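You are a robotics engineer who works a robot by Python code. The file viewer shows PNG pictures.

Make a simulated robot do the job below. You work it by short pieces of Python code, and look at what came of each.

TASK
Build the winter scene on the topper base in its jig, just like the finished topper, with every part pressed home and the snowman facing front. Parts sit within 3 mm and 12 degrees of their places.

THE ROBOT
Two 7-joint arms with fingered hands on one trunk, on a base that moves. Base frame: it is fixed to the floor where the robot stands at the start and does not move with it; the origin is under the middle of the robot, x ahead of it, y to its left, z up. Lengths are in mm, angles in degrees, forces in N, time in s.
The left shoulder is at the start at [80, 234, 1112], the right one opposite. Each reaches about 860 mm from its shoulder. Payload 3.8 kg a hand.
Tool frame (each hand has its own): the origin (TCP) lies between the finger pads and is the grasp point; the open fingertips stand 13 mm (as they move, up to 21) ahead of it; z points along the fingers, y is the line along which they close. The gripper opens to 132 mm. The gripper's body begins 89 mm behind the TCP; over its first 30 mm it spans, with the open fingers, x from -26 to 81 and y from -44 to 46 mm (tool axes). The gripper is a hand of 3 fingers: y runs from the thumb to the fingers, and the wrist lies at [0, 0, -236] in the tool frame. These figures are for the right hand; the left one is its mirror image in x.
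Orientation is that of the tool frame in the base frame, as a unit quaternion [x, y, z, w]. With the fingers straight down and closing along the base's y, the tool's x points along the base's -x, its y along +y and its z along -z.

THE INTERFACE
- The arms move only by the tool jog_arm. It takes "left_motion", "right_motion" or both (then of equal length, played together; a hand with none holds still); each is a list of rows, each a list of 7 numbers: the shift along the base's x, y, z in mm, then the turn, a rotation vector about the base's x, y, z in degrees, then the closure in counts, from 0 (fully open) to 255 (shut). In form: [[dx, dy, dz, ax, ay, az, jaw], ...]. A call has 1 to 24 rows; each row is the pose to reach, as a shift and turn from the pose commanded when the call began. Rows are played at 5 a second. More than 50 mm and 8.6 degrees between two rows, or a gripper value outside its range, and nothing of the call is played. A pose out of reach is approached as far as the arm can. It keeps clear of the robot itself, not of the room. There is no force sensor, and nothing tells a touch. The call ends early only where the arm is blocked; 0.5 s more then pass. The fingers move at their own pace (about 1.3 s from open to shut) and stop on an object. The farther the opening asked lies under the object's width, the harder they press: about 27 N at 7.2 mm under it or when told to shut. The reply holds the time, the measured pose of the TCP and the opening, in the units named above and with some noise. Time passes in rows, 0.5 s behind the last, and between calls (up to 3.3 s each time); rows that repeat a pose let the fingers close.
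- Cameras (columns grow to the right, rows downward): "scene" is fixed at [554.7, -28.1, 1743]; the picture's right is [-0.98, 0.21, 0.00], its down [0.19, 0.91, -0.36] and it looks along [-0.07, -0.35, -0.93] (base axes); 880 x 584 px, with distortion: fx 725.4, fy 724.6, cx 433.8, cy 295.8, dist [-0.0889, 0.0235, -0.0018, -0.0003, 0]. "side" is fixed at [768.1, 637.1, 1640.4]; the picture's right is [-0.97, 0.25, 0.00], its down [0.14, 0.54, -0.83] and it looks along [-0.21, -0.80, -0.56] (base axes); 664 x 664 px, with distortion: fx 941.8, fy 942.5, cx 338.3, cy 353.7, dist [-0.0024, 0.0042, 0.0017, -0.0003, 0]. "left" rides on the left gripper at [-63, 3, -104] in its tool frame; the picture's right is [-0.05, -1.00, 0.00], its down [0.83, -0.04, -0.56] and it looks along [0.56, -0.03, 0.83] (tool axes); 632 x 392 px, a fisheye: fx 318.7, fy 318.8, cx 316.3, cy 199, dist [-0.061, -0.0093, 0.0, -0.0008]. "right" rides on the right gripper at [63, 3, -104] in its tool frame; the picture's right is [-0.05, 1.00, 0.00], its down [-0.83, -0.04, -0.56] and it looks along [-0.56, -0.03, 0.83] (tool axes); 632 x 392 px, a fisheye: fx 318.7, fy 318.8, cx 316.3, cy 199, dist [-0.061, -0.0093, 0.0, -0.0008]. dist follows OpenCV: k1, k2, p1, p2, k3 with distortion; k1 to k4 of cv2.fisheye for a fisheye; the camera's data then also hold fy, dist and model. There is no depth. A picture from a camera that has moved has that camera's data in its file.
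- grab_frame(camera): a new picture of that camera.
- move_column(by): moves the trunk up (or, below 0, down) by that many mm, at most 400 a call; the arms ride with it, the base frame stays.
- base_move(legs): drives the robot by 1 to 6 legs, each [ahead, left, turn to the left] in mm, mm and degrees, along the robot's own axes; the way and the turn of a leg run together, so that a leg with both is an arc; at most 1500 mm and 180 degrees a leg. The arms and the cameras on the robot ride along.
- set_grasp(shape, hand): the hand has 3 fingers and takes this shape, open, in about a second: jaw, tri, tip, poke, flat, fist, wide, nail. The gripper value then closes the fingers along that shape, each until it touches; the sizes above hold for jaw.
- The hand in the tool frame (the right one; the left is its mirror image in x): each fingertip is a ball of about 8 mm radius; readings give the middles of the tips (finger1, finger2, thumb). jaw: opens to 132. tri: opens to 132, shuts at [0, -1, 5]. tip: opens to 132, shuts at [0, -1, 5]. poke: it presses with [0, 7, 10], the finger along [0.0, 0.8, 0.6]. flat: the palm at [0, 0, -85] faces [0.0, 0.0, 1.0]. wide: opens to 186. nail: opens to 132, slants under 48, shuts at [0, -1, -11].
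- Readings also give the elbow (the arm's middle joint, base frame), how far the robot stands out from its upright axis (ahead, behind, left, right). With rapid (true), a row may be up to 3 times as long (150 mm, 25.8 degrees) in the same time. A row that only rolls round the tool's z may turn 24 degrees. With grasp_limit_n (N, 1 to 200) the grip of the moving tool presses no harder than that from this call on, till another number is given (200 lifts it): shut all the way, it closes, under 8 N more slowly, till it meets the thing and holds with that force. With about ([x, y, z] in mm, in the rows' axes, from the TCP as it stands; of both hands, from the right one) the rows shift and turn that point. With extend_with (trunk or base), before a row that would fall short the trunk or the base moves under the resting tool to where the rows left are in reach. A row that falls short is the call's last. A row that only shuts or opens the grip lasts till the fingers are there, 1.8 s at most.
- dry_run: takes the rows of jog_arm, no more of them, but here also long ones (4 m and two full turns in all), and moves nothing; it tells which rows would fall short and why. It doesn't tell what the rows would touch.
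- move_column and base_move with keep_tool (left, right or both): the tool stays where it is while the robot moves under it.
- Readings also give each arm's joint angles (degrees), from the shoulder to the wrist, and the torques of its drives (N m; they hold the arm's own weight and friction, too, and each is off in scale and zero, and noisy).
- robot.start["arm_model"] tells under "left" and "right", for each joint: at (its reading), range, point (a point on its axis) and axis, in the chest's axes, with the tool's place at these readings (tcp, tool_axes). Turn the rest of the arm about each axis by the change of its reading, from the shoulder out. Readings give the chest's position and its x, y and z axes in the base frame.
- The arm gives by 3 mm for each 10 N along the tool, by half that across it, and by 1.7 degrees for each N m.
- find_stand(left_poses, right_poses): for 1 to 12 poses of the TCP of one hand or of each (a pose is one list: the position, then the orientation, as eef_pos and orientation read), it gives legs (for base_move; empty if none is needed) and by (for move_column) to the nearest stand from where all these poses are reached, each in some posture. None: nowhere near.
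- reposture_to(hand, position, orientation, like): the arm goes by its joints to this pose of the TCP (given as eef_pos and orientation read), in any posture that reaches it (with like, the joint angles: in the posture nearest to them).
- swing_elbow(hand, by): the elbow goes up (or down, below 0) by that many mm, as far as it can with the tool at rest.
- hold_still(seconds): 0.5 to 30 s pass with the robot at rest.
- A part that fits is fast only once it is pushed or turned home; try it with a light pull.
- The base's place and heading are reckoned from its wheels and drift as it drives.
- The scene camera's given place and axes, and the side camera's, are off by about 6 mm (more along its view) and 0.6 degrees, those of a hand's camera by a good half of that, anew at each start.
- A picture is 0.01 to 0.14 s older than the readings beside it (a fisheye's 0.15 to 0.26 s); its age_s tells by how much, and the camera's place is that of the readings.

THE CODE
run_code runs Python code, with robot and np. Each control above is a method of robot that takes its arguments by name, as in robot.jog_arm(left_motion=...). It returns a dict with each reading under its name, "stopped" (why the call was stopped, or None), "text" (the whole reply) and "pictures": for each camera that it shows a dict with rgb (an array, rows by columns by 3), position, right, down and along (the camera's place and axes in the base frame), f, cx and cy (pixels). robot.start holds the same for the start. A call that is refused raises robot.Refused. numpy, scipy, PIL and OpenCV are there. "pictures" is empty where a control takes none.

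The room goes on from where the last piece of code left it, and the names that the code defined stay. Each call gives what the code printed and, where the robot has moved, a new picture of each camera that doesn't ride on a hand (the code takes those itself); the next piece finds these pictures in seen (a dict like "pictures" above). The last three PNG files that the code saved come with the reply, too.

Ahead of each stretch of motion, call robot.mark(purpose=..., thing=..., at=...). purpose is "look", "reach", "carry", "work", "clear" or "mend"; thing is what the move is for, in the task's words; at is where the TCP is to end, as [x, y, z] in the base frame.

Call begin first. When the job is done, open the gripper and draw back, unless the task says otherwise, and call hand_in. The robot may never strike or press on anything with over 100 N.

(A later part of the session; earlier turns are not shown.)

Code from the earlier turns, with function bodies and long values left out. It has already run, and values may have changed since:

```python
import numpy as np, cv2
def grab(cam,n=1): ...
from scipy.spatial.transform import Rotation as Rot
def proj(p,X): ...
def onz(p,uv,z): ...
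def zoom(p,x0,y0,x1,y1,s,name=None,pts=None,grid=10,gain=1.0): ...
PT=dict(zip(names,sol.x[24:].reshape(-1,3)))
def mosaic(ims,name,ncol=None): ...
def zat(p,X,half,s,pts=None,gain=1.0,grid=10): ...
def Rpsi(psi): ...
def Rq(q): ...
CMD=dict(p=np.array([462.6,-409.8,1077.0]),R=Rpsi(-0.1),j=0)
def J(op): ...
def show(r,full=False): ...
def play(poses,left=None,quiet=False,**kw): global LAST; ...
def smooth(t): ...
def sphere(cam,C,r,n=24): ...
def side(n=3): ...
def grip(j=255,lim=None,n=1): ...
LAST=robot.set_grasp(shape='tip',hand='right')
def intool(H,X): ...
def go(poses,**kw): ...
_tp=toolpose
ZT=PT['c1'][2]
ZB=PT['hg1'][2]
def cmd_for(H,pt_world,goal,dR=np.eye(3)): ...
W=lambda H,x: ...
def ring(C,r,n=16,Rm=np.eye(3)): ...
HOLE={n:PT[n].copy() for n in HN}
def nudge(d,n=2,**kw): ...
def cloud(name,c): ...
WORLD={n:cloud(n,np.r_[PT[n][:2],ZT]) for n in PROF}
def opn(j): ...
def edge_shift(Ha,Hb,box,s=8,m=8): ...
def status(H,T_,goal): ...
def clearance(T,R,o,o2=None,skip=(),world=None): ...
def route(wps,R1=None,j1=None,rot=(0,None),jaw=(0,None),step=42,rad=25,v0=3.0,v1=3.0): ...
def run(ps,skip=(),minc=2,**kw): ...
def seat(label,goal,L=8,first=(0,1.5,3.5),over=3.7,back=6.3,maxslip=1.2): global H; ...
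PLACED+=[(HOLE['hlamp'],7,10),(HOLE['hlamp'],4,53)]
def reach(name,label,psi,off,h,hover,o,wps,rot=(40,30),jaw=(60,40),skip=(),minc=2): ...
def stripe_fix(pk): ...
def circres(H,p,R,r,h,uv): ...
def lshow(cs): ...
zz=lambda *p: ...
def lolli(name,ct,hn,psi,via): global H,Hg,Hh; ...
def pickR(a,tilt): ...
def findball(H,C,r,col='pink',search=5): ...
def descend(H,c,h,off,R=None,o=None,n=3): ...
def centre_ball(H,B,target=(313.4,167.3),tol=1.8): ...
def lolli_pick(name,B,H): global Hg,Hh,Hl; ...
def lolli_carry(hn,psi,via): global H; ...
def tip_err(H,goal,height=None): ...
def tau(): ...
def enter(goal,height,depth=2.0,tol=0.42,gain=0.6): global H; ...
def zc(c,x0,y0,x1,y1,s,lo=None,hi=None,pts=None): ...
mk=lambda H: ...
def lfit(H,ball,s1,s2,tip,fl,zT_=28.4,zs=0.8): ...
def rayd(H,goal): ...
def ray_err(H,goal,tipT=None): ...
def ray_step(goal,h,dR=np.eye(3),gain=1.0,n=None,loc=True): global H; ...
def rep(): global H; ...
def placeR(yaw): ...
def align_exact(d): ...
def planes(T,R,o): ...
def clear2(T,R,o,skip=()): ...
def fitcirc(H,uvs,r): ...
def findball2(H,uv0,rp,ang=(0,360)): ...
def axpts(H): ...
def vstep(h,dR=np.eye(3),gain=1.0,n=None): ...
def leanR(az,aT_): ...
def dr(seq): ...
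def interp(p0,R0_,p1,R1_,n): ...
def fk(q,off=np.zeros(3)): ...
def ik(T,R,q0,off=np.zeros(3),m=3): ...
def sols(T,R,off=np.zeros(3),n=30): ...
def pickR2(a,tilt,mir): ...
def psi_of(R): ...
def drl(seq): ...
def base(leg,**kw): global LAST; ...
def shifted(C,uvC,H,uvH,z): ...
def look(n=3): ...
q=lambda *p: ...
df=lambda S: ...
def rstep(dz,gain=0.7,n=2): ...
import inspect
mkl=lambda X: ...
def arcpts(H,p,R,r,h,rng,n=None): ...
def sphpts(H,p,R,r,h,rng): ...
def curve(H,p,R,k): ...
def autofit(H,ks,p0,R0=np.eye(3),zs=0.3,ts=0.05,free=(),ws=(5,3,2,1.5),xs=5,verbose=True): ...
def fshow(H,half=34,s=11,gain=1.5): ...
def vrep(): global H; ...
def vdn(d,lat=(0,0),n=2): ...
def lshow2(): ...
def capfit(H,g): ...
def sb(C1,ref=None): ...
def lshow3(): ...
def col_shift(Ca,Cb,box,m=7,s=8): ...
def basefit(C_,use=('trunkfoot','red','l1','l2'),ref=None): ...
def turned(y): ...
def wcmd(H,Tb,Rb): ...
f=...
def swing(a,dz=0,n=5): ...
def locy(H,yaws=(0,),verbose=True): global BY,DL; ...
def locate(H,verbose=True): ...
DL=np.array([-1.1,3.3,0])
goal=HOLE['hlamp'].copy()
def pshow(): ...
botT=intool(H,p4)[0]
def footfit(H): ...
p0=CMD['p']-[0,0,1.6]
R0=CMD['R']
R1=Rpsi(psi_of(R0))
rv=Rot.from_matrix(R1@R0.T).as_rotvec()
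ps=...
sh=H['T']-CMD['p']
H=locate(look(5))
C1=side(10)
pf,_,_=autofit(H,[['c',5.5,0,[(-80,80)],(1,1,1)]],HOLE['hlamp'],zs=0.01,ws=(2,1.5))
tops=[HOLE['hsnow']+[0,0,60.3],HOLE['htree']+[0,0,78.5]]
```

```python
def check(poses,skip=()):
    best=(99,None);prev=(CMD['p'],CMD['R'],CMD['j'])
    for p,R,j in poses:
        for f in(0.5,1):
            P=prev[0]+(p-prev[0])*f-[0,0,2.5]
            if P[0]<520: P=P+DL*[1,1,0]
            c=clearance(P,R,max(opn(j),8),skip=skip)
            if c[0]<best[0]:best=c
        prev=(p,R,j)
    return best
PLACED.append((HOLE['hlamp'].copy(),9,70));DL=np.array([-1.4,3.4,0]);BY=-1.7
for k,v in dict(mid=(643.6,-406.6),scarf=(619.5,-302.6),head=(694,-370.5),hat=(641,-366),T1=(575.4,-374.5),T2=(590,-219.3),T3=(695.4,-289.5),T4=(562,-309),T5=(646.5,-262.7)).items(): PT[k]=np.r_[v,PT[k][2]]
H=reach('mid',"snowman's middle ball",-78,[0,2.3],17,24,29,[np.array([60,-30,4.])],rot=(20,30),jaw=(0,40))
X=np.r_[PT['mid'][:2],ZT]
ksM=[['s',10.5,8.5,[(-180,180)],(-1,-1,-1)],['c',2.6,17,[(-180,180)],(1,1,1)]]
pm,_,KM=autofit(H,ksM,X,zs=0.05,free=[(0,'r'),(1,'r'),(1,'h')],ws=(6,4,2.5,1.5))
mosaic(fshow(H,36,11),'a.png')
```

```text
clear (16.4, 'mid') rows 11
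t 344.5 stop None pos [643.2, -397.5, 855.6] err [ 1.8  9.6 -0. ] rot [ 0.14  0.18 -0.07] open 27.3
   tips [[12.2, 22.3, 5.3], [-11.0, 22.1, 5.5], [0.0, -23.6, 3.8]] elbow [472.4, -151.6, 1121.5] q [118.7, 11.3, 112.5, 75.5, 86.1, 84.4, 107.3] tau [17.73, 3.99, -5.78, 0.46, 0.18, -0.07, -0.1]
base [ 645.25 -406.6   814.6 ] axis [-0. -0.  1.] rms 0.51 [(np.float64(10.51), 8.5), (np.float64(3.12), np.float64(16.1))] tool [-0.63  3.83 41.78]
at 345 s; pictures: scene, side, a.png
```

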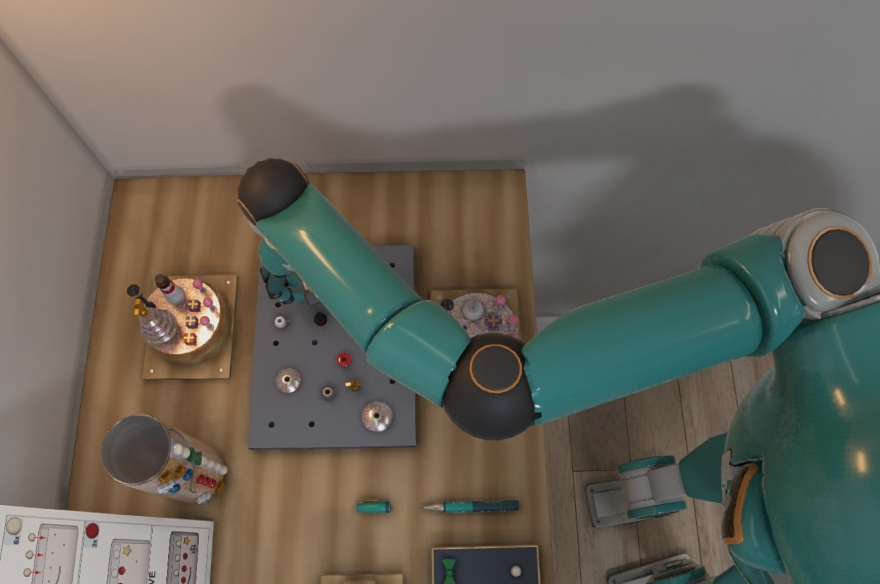

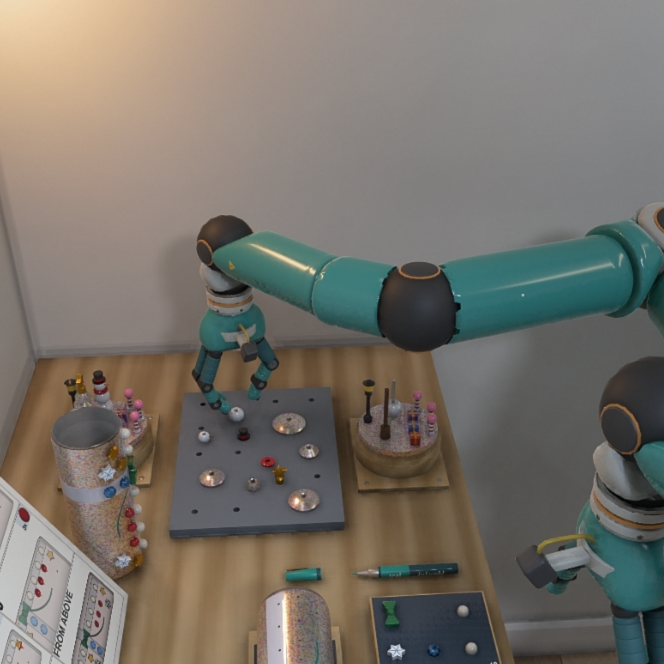

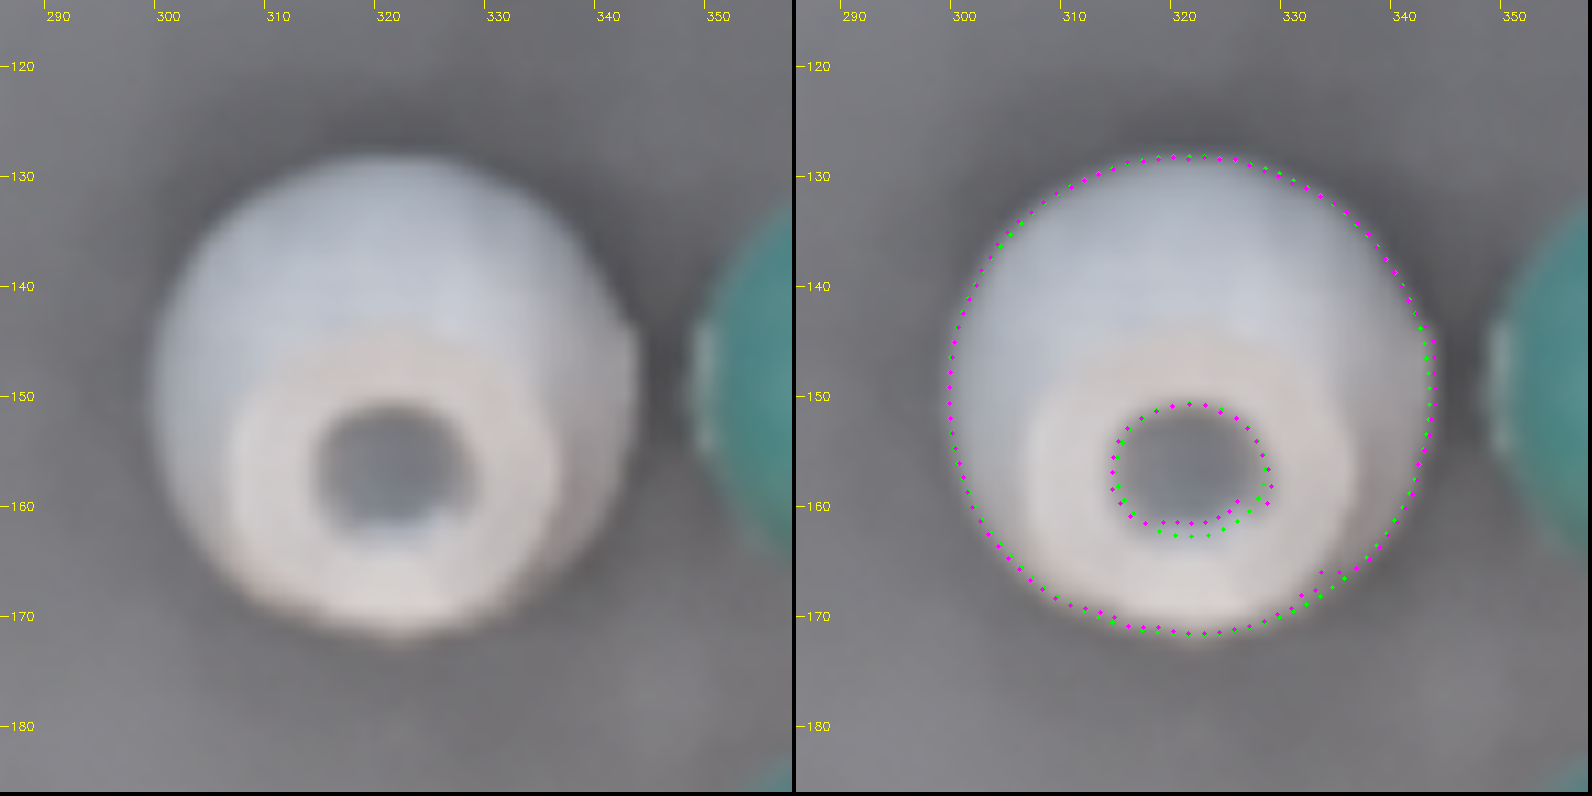

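```python
H=descend(H,pm,17.2,[0.2,2.3],o=28)
KM=[['s',10.5,8.5,[(-180,180)],(-1,-1,-1)],['c',3.15,16.3,[(-130,130)],(1,1,1)]]
pm1,_,_=autofit(H,KM,pm,zs=0.05,ws=(4,2.5,1.5));print(H['T'][2]-ZT,tau())
e=intool(H,pm1)[0][:2]-[0.2,2.3];print(e)
if np.abs(e).max()<1.5:
    grip(255,5);Hg=look()
    KMg=[['s',10.5,8.5,[(-50,15),(-170,-135),(75,105)],(-1,-1,-1)],['c',3.15,16.3,[(-130,130)],(1,1,1)]]
    pm2,Rm2,_=autofit(Hg,KMg,pm1,zs=0.3,ts=4,ws=(3,2,1.5))
    mosaic(fshow(Hg,40,10),'a.png')
```

```text
base [ 645.2  -406.73  814.59] axis [-0.  0.  1.] rms 0.45  tool [ 0.82  3.   16.97]
16.96050477589074 [17.73 -5.59]
[0.6162819  0.69607081]
t 347.3 stop None pos [644.0, -399.0, 831.4] err [ 1.1  8.5 -0.4] rot [ 0.14  0.18 -0.07] open 9.1
   tips [[12.5, 13.8, 6.1], [-11.7, 13.1, 5.1], [0.3, -14.0, 3.3]] elbow [475.2, -155.4, 1108.2] q [116.4, 11.2, 113.6, 74.4, 87.8, 82.6, 107.6] tau [17.7, 3.46, -5.9, 0.8, 0.04, 0.01, -0.07]
base [ 644.61 -407.47  814.64] axis [-0.033  0.008  0.999] rms 0.72  tool [ 0.23  2.25 17.16]
at 347 s; pictures: scene, side, a.png
```

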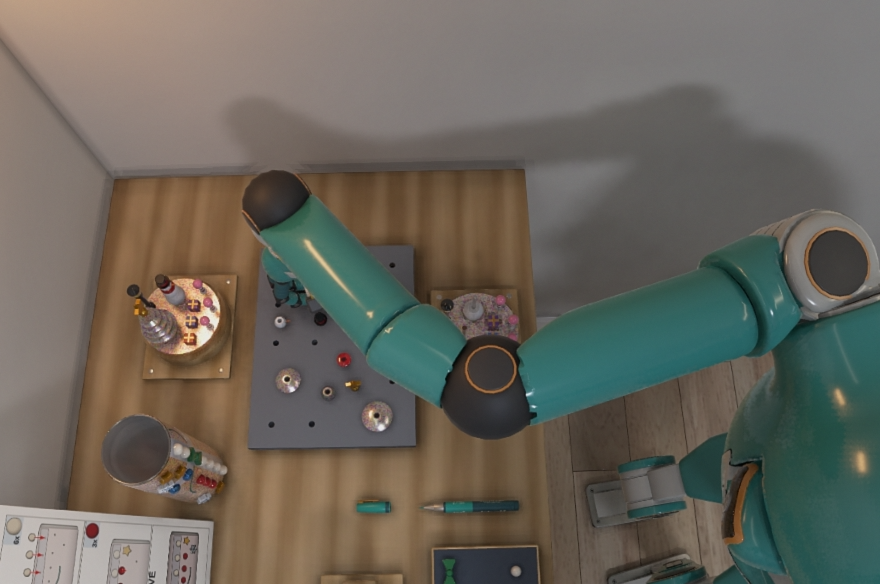

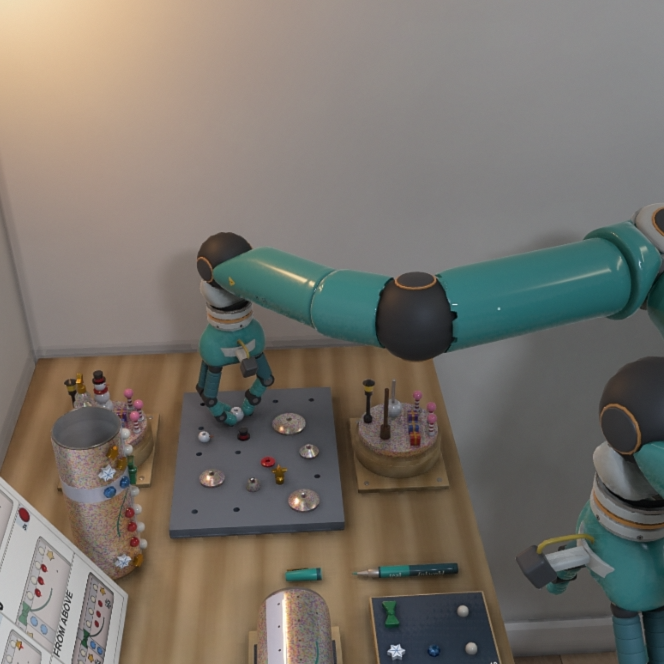

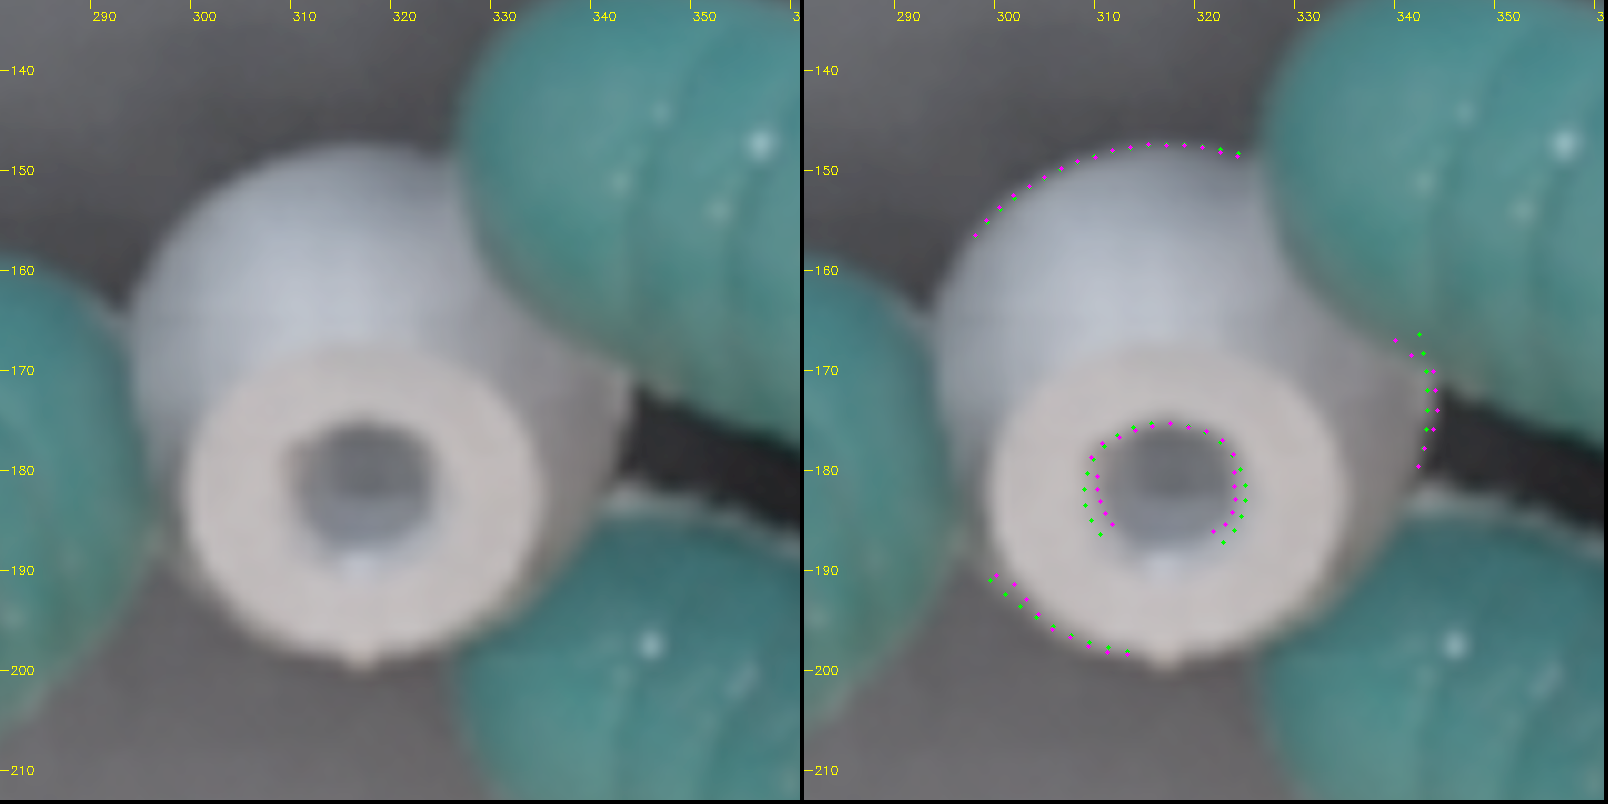

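```python
WORLD.pop('mid');botT=intool(Hg,pm2)[0];goal=HOLE['hsnow']+[0,0,60.3];R=Rpsi(21)
T=goal+[0,0,22]-R@botT-DL
robot.mark(purpose="carry",thing="snowman's middle ball",at=(T-[0,0,59]).round(1).tolist())
run(route([CMD['p']+[-5,0,75],[520,-365,962],T+[0,0,10],T],R,rot=(30,15),step=40,v0=3,v1=4))
H=locate(look(5))
KMg=[['s',10.5,8.5,[(-60,15),(-170,-140)]],['c',6.75,16.6,[(-180,-100),(150,180)]],['c',2.9,16.3,[(-180,180)],(1,1,1)]]
a=[zoom(H,275,105,365,215,8,gain=1.0),zoom(H,275,105,365,215,8,pts=proj(H,np.vstack([ring(goal,2.25,8),ring(goal-[0,0,37.3],2.25,8),sphere(H,W(H,botT)+[0,0,8.5],10.5,16),ring(W(H,botT)+[0,0,16.5],6.75,12)])))]
mosaic(a,'a.png');print(edge_shift(Hg,H,(298,166,336,200)))
```

```text
clear (16.7, 'hat') rows 17
t 351.1 stop None pos [446.0, -316.2, 948.0] err [2.  9.6 0.5] rot [-0.13  0.09 -0.02] open 9.2
   tips [[11.3, 12.6, 5.6], [-11.7, 13.1, 5.1], [0.3, -14.0, 3.3]] elbow [400.7, -24.3, 1217.2] q [143.8, -8.1, 114.5, 128.7, 73.8, 81.3, -17.5] tau [13.03, 2.95, -5.44, -0.56, -0.13, 0.08, -0.03]
locate [-0.83  0.46  3.06  0.04 -0.    0.03] px 12390 ncc 0.78
base yaw -1.73
(1.125, 0.875, 0.8)
at 351 s; pictures: scene, side, a.png
```

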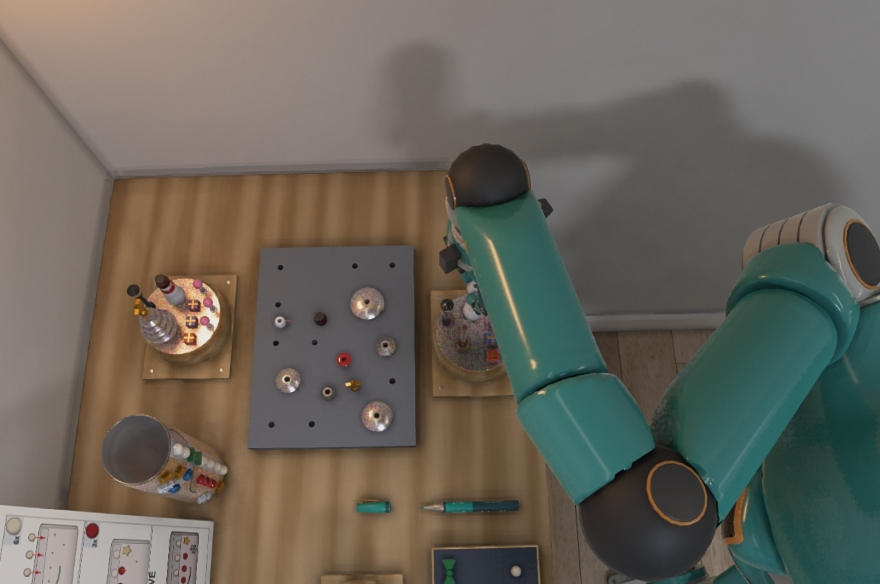

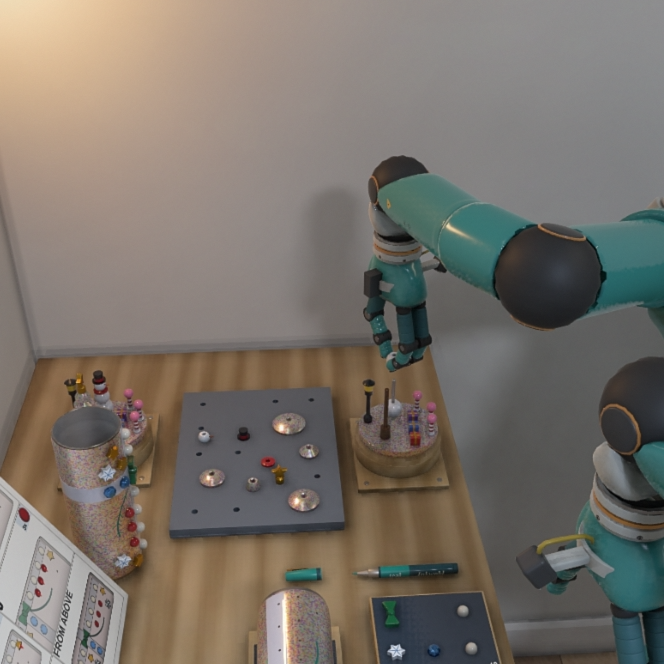

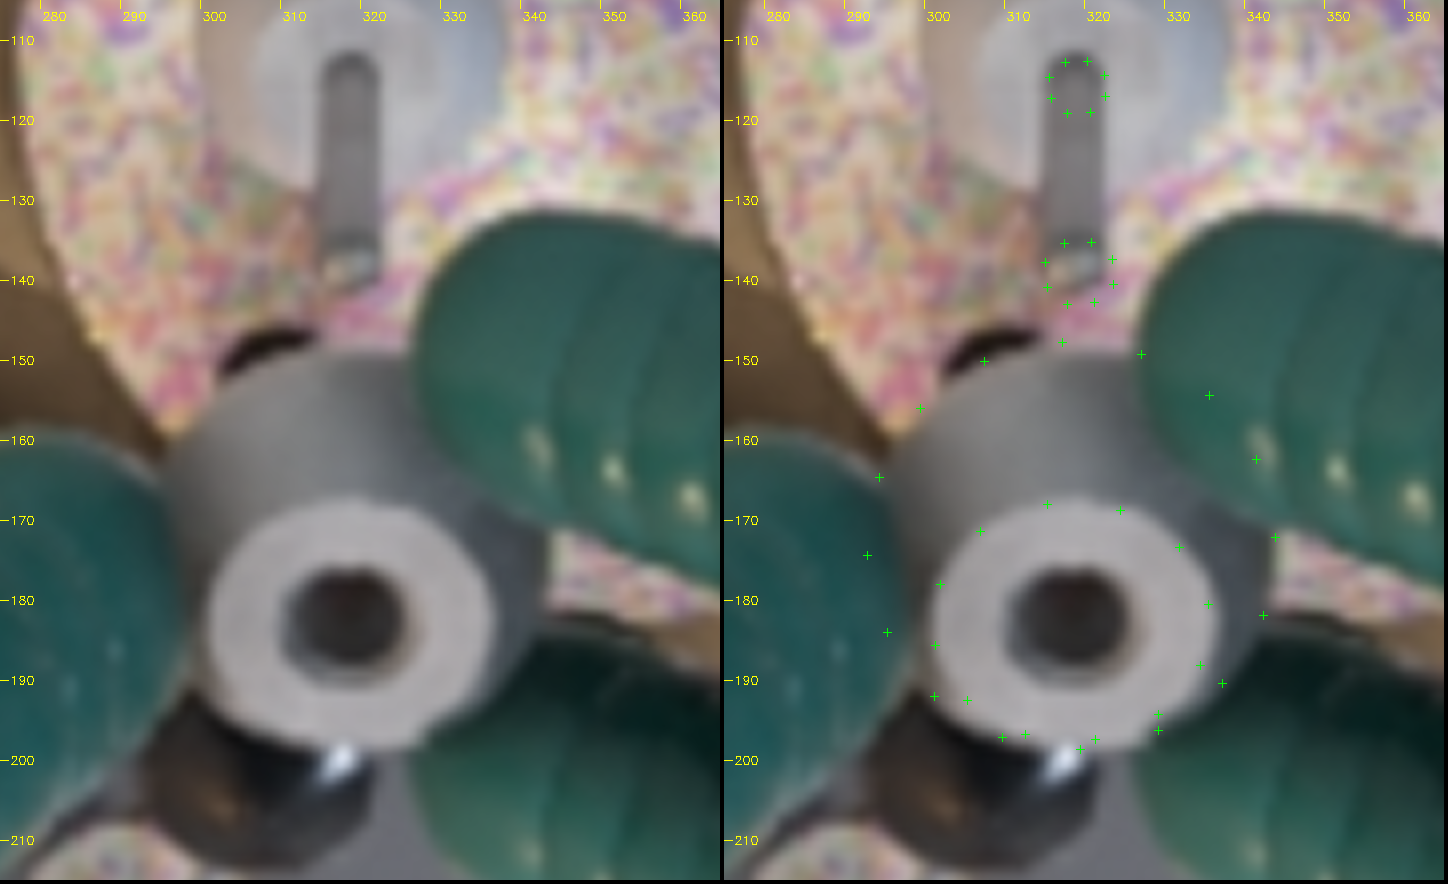

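```python
H1=H;H=locate(look(6));print(H1['T'],H['T'],H1['Tr'],H['Tr'],edge_shift(H1,H,(300,100,340,145)))
f=robot.grab_frame(camera='right');print({k:v for k,v in f['pictures']['right'].items() if k!='rgb'},f['time_s'])
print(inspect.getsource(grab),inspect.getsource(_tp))
KMg=[['s',10.5,8.5,[(-35,15),(85,110)]],['c',6.95,16.6,[(-180,130)],(-1,-1,-1)]]
pm3,Rm3,K=autofit(H,KMg,W(H,botT),zs=0.3,ts=4,ws=(2.5,2,1.5),free=[(1,'r')])
mosaic(fshow(H,40,10),'a.png')
```

```text
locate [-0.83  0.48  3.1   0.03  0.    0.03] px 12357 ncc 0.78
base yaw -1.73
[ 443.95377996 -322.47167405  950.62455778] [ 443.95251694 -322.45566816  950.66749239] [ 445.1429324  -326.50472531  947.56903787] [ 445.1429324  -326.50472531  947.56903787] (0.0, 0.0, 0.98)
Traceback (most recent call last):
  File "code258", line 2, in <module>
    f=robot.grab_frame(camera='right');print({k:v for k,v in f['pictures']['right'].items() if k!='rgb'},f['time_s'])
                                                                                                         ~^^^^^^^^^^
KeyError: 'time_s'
at 351 s; pictures: none, as the robot has not moved
```

```python
print({k:v for k,v in f['pictures']['right'].items() if k!='rgb'},f['text'][:300])
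KMg=[['s',10.5,8.5,[(-35,15),(85,110)]],['c',6.95,16.6,[(-180,130)],(-1,-1,-1)]]
pm3,Rm3,K=autofit(H,KMg,W(H,botT),zs=0.3,ts=4,ws=(2.5,2,1.5),free=[(1,'r')])
mosaic(fshow(H,40,10),'a.png')
goal=onz(H,np.array([318.6,137.8]),ZB+58.8)[0];print(goal-HOLE['hsnow'])
```

```text
{'position': array([ 386.8, -336.3, 1052. ]), 'right': array([-0.3083,  0.9513, -0.0025]), 'down': array([0.7929, 0.2585, 0.5517]), 'along': array([ 0.5255,  0.1681, -0.834 ]), 'f': 318.7, 'cx': 316.3, 'cy': 199.0, 'fy': 318.8, 'dist': array([-0.061 , -0.0093,  0.    , -0.0008]), 'model': 'fisheye', 'age_s': 0.193} taken
base [ 443.49 -320.68  933.61] axis [-0.029  0.02   0.999] rms 0.7 [(10.5, 8.5), (np.float64(7.15), 16.6)] tool [-0.29  1.83 17.06]
[ 5.19040542e-02 -3.86230343e-01  5.87913925e+01]
at 351 s; pictures: a.png
```

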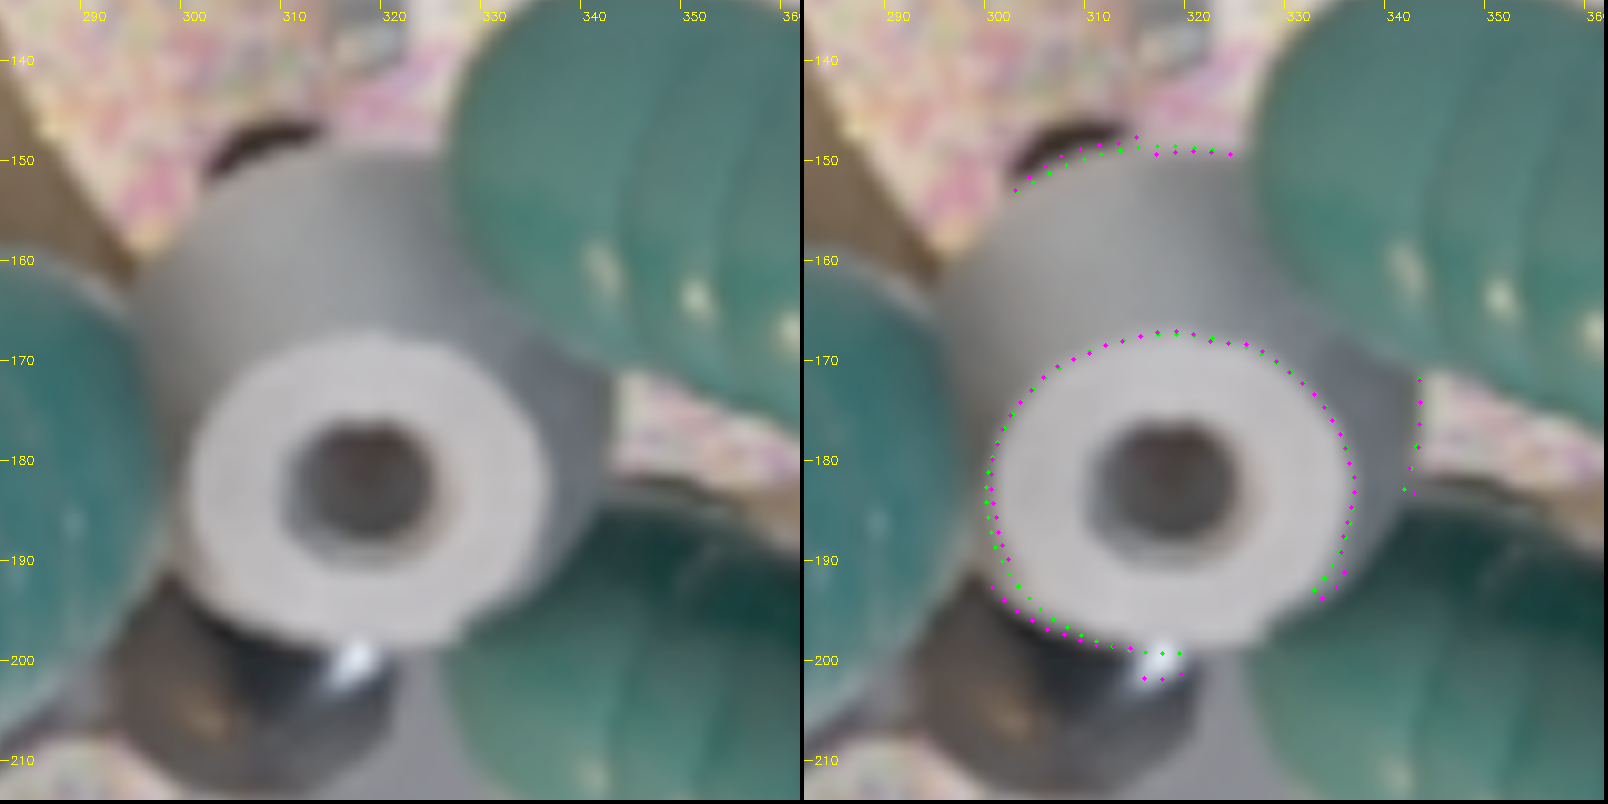

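```python
def vgo(h,dR=np.eye(3),gain=1.0,step=6,n=None):
    """bring botT to h over goal, straight; the side correction comes first"""
    P=W(H,botT);tgt=np.r_[P[:2]+gain*(goal-P)[:2],goal[2]+h];pc,Rc=cmd_for(H,P,tgt,dR)
    pc[2]+=0.6*(H['T'][2]-H['Tr'][2])
    n=n or max(2,int(np.ceil(np.linalg.norm(pc-CMD['p'])/step*1.3)));p0=CMD['p'];R0=CMD['R'];rv=Rot.from_matrix(Rc@R0.T).as_rotvec();ps=[]
    for i in range(n):
        t=(i+1)/n;f=0.35*t+0.65*smooth(t) if n>2 else t;g=min(1,t*1.7);ps.append((p0+(pc-p0)*[g,g,f],Rot.from_rotvec(rv*g).as_matrix()@R0,CMD['j']))
    play(ps,quiet=True);return vrep()
botT=intool(H,pm3)[0];Hhov=H;BOX=[(299,166,338,196)]
e,s=vgo(2.0,align_exact(-Rm3[:,2]))
def mshow(r=2.25,hb=37,box=(275,115,365,215)): mosaic([zoom(H,*box,8),zoom(H,*box,8,pts=proj(H,np.vstack([ring(goal,r,8),ring(goal-[0,0,hb],r,8),ring(W(H,botT),3.2,8)])))],'a.png')
mshow()
```

```text
err [ 0.03 -0.85  1.62] slip [(0.0, 0.0)] tau [13.85 -5.34] lag [-0.1  2.6  0.9] rawz lag 0.7
at 352 s; pictures: scene, side, a.png
```

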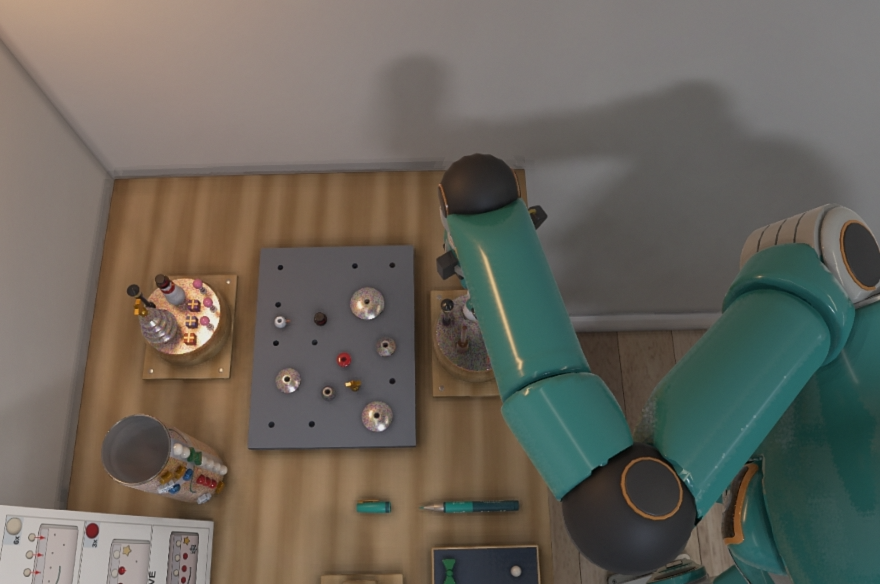

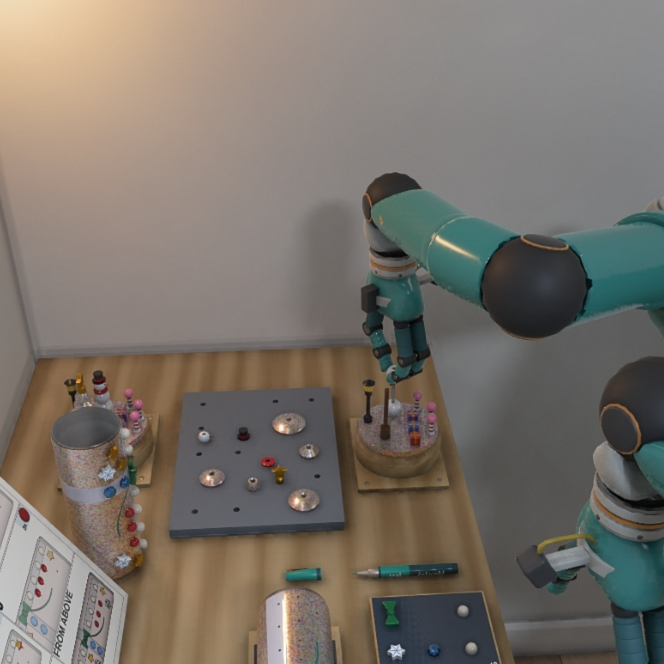

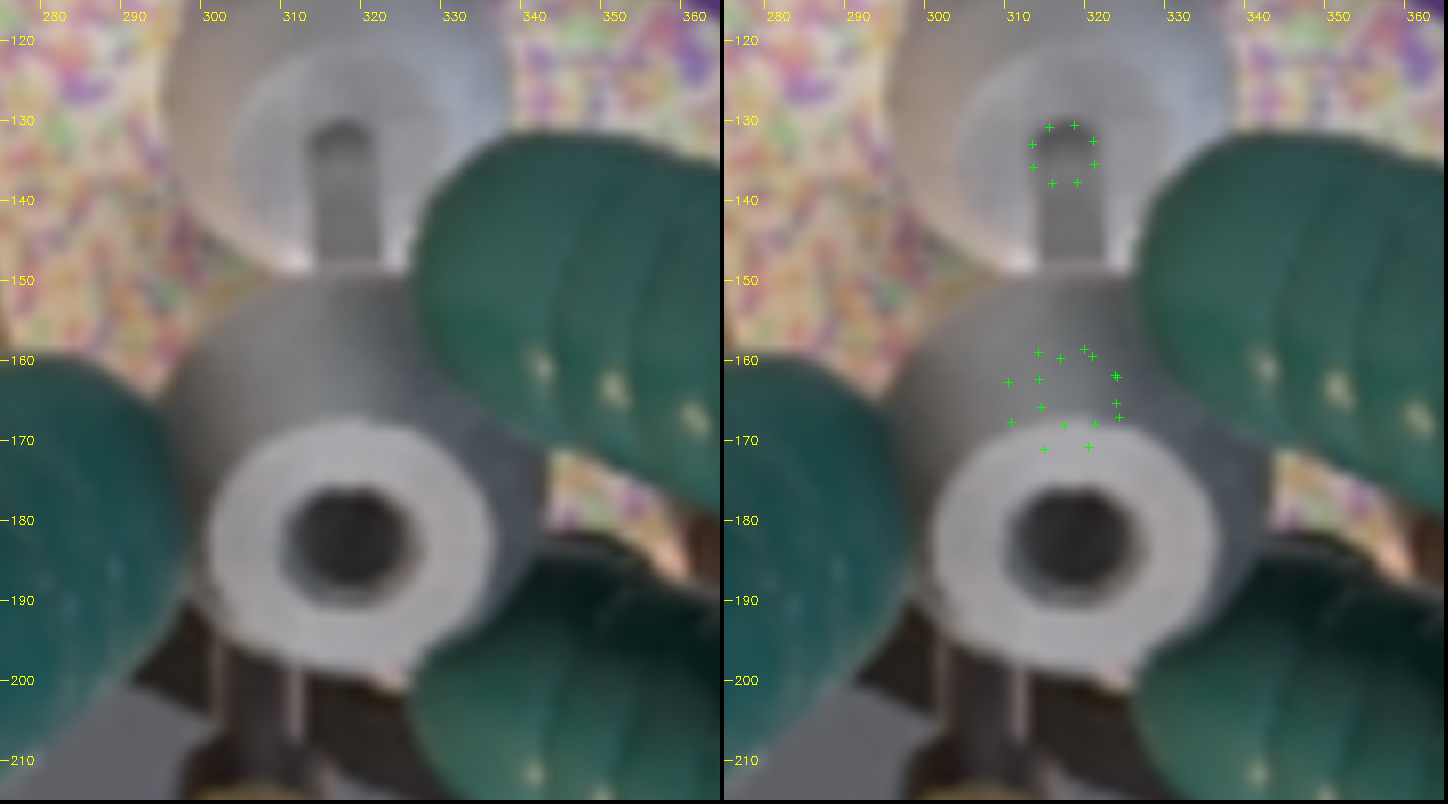

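```python
e,s=vgo(-3.5,step=3)
if s<0.7 and H['Tr'][2]-CMD['p'][2]<1.8: e,s=vgo(-18,gain=0.8,step=5)
mshow()
```

```text
err [-0.22  0.45 -2.54] slip [(0.125, 0.125)] tau [11.82 -3.87] lag [-0.3  3.1  1.7] rawz lag 2.1
at 353 s; pictures: scene, side, a.png
```

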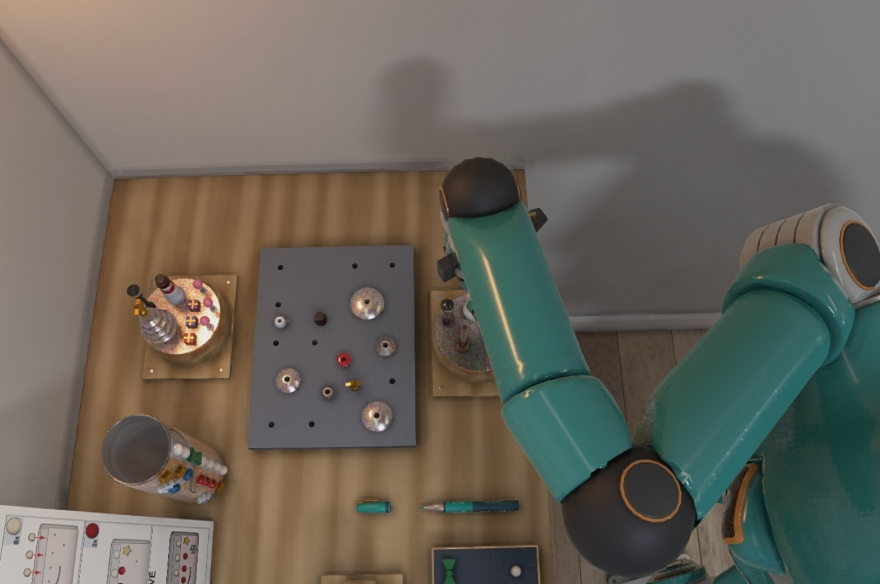

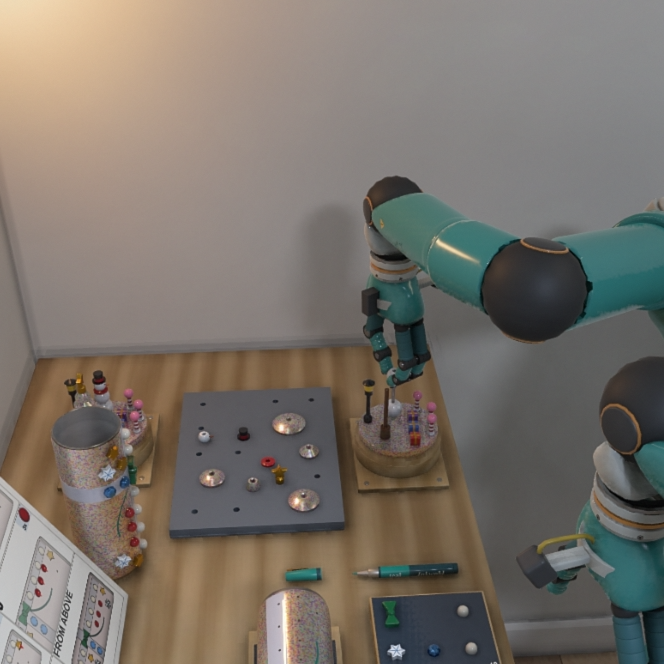

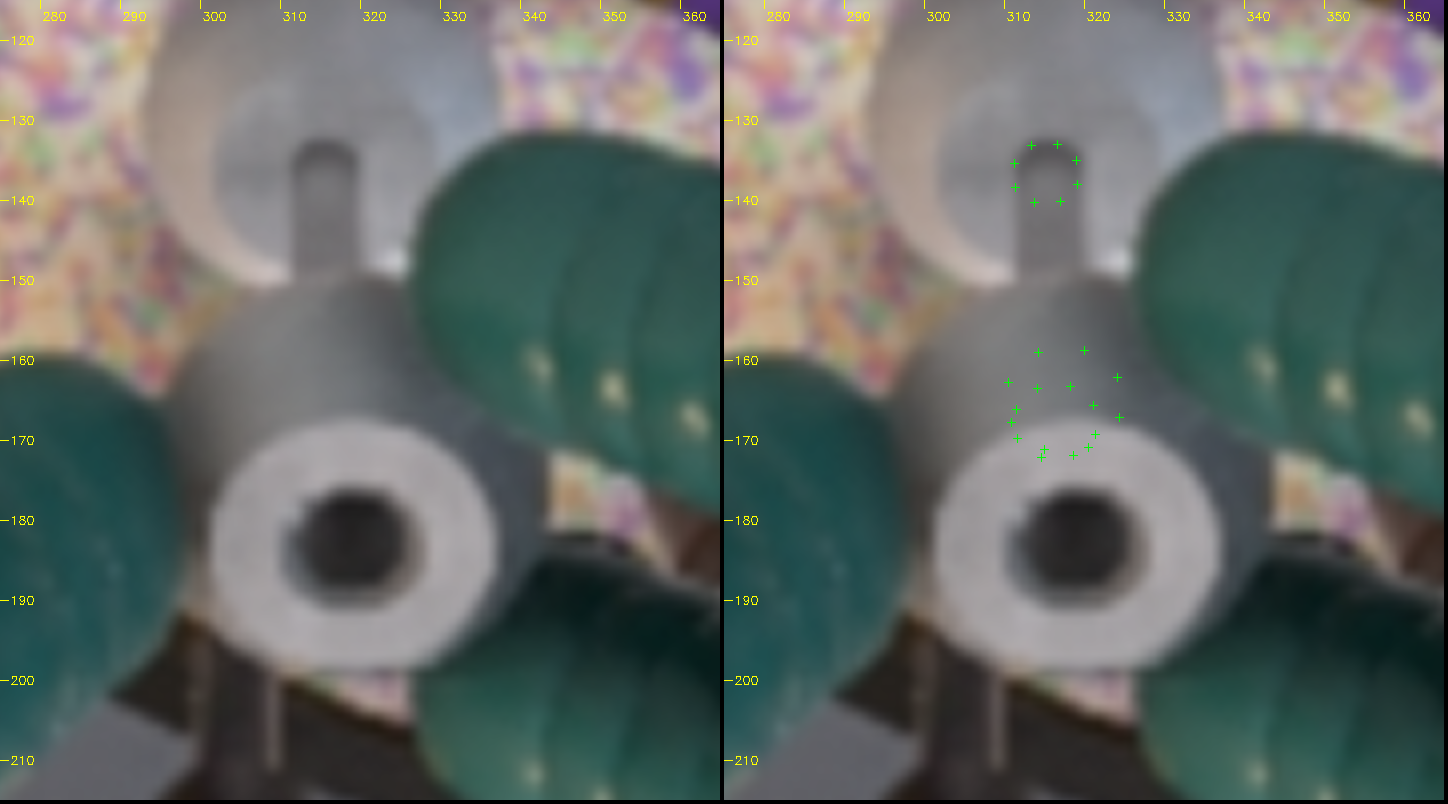

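```python
e,s=vdn(2.0,(0.3,-0.7));mshow()
```

```text
err [ 0.14  0.18 -5.68] slip [(0.125, 0.0)] tau [13.38 -5.41] lag [-0.2  3.5  0.6] rawz lag 0.1
at 354 s; pictures: scene, side, a.png
```

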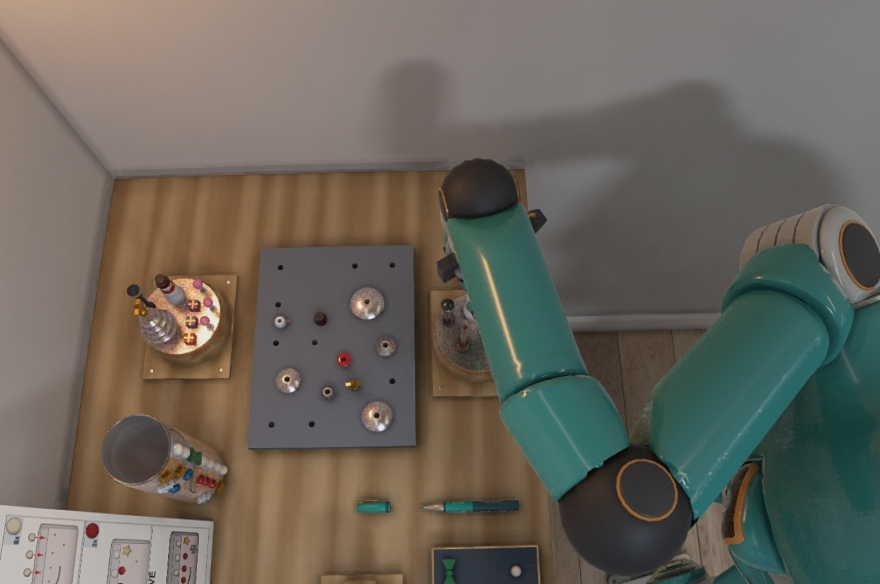

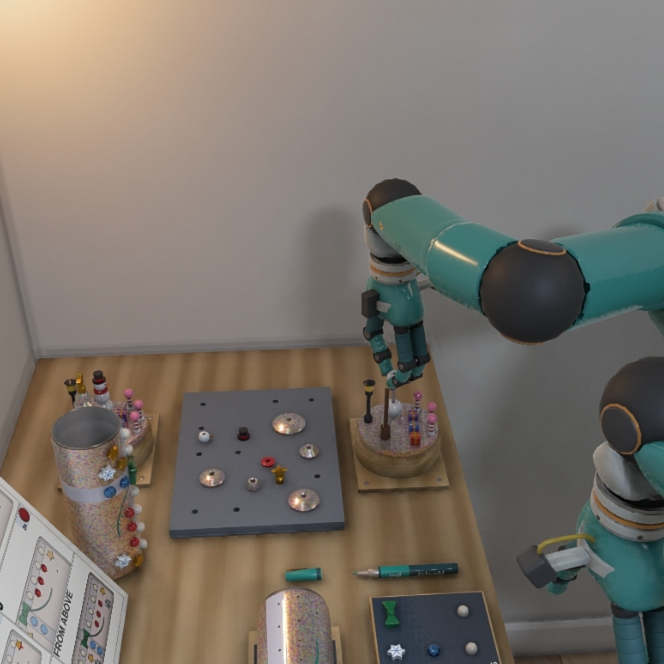

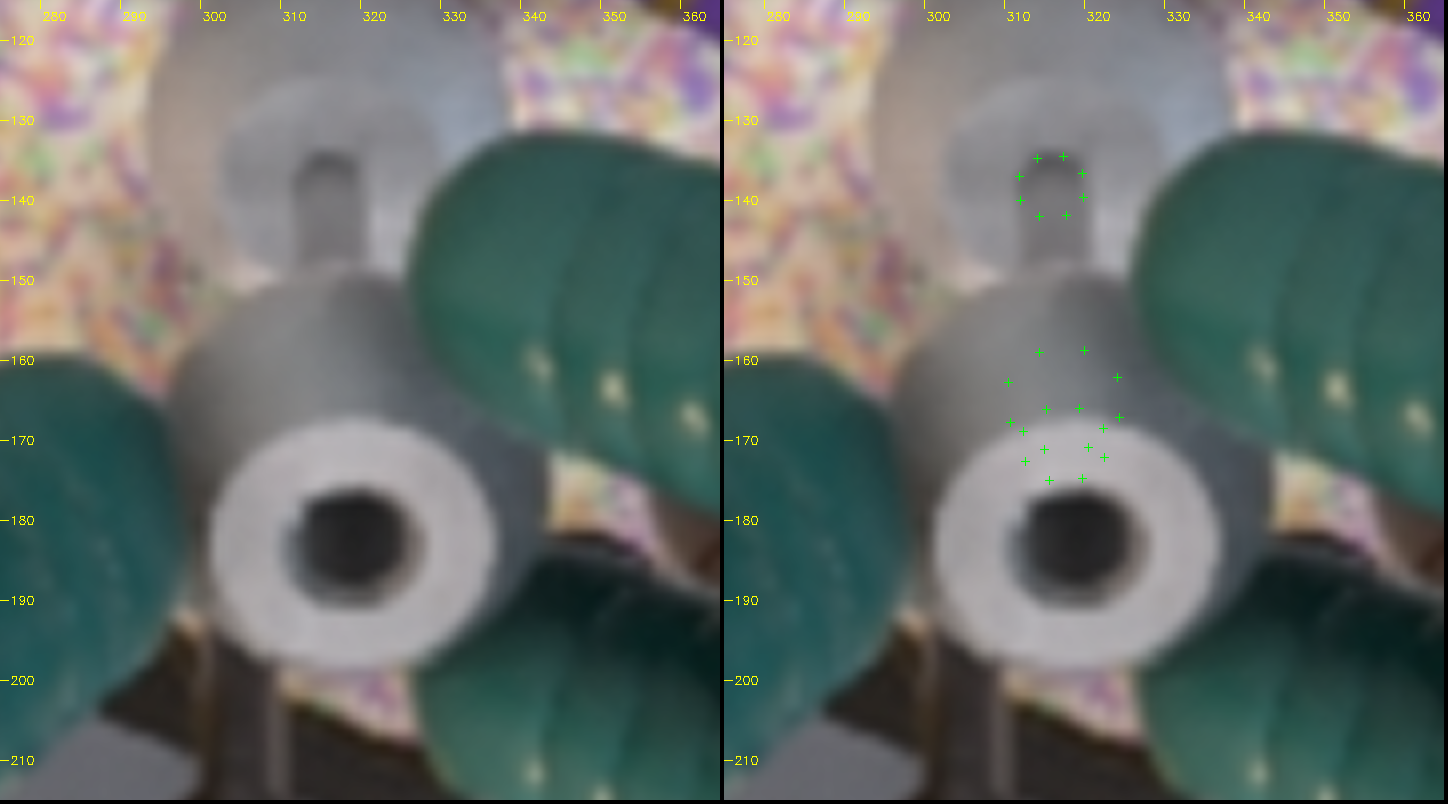

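```python
print([clearance(H['T']+[0,0,-d-2.5],H['R'],o,skip=('sball',)) for d in(25,32) for o in(9,22)])
e,s=vgo(-31.5,gain=0.8,step=6);mshow(box=(275,125,365,225))
```

```text
[(10.3, 'lA'), (10.6, 'lA'), (8.0, 'lA'), (8.4, 'lA')]
err [  0.27  -0.28 -31.17] slip [(0.75, -0.125)] tau [13.45 -5.2 ] lag [-0.   3.2  0.6] rawz lag 0.7
at 355 s; pictures: scene, side, a.png
```

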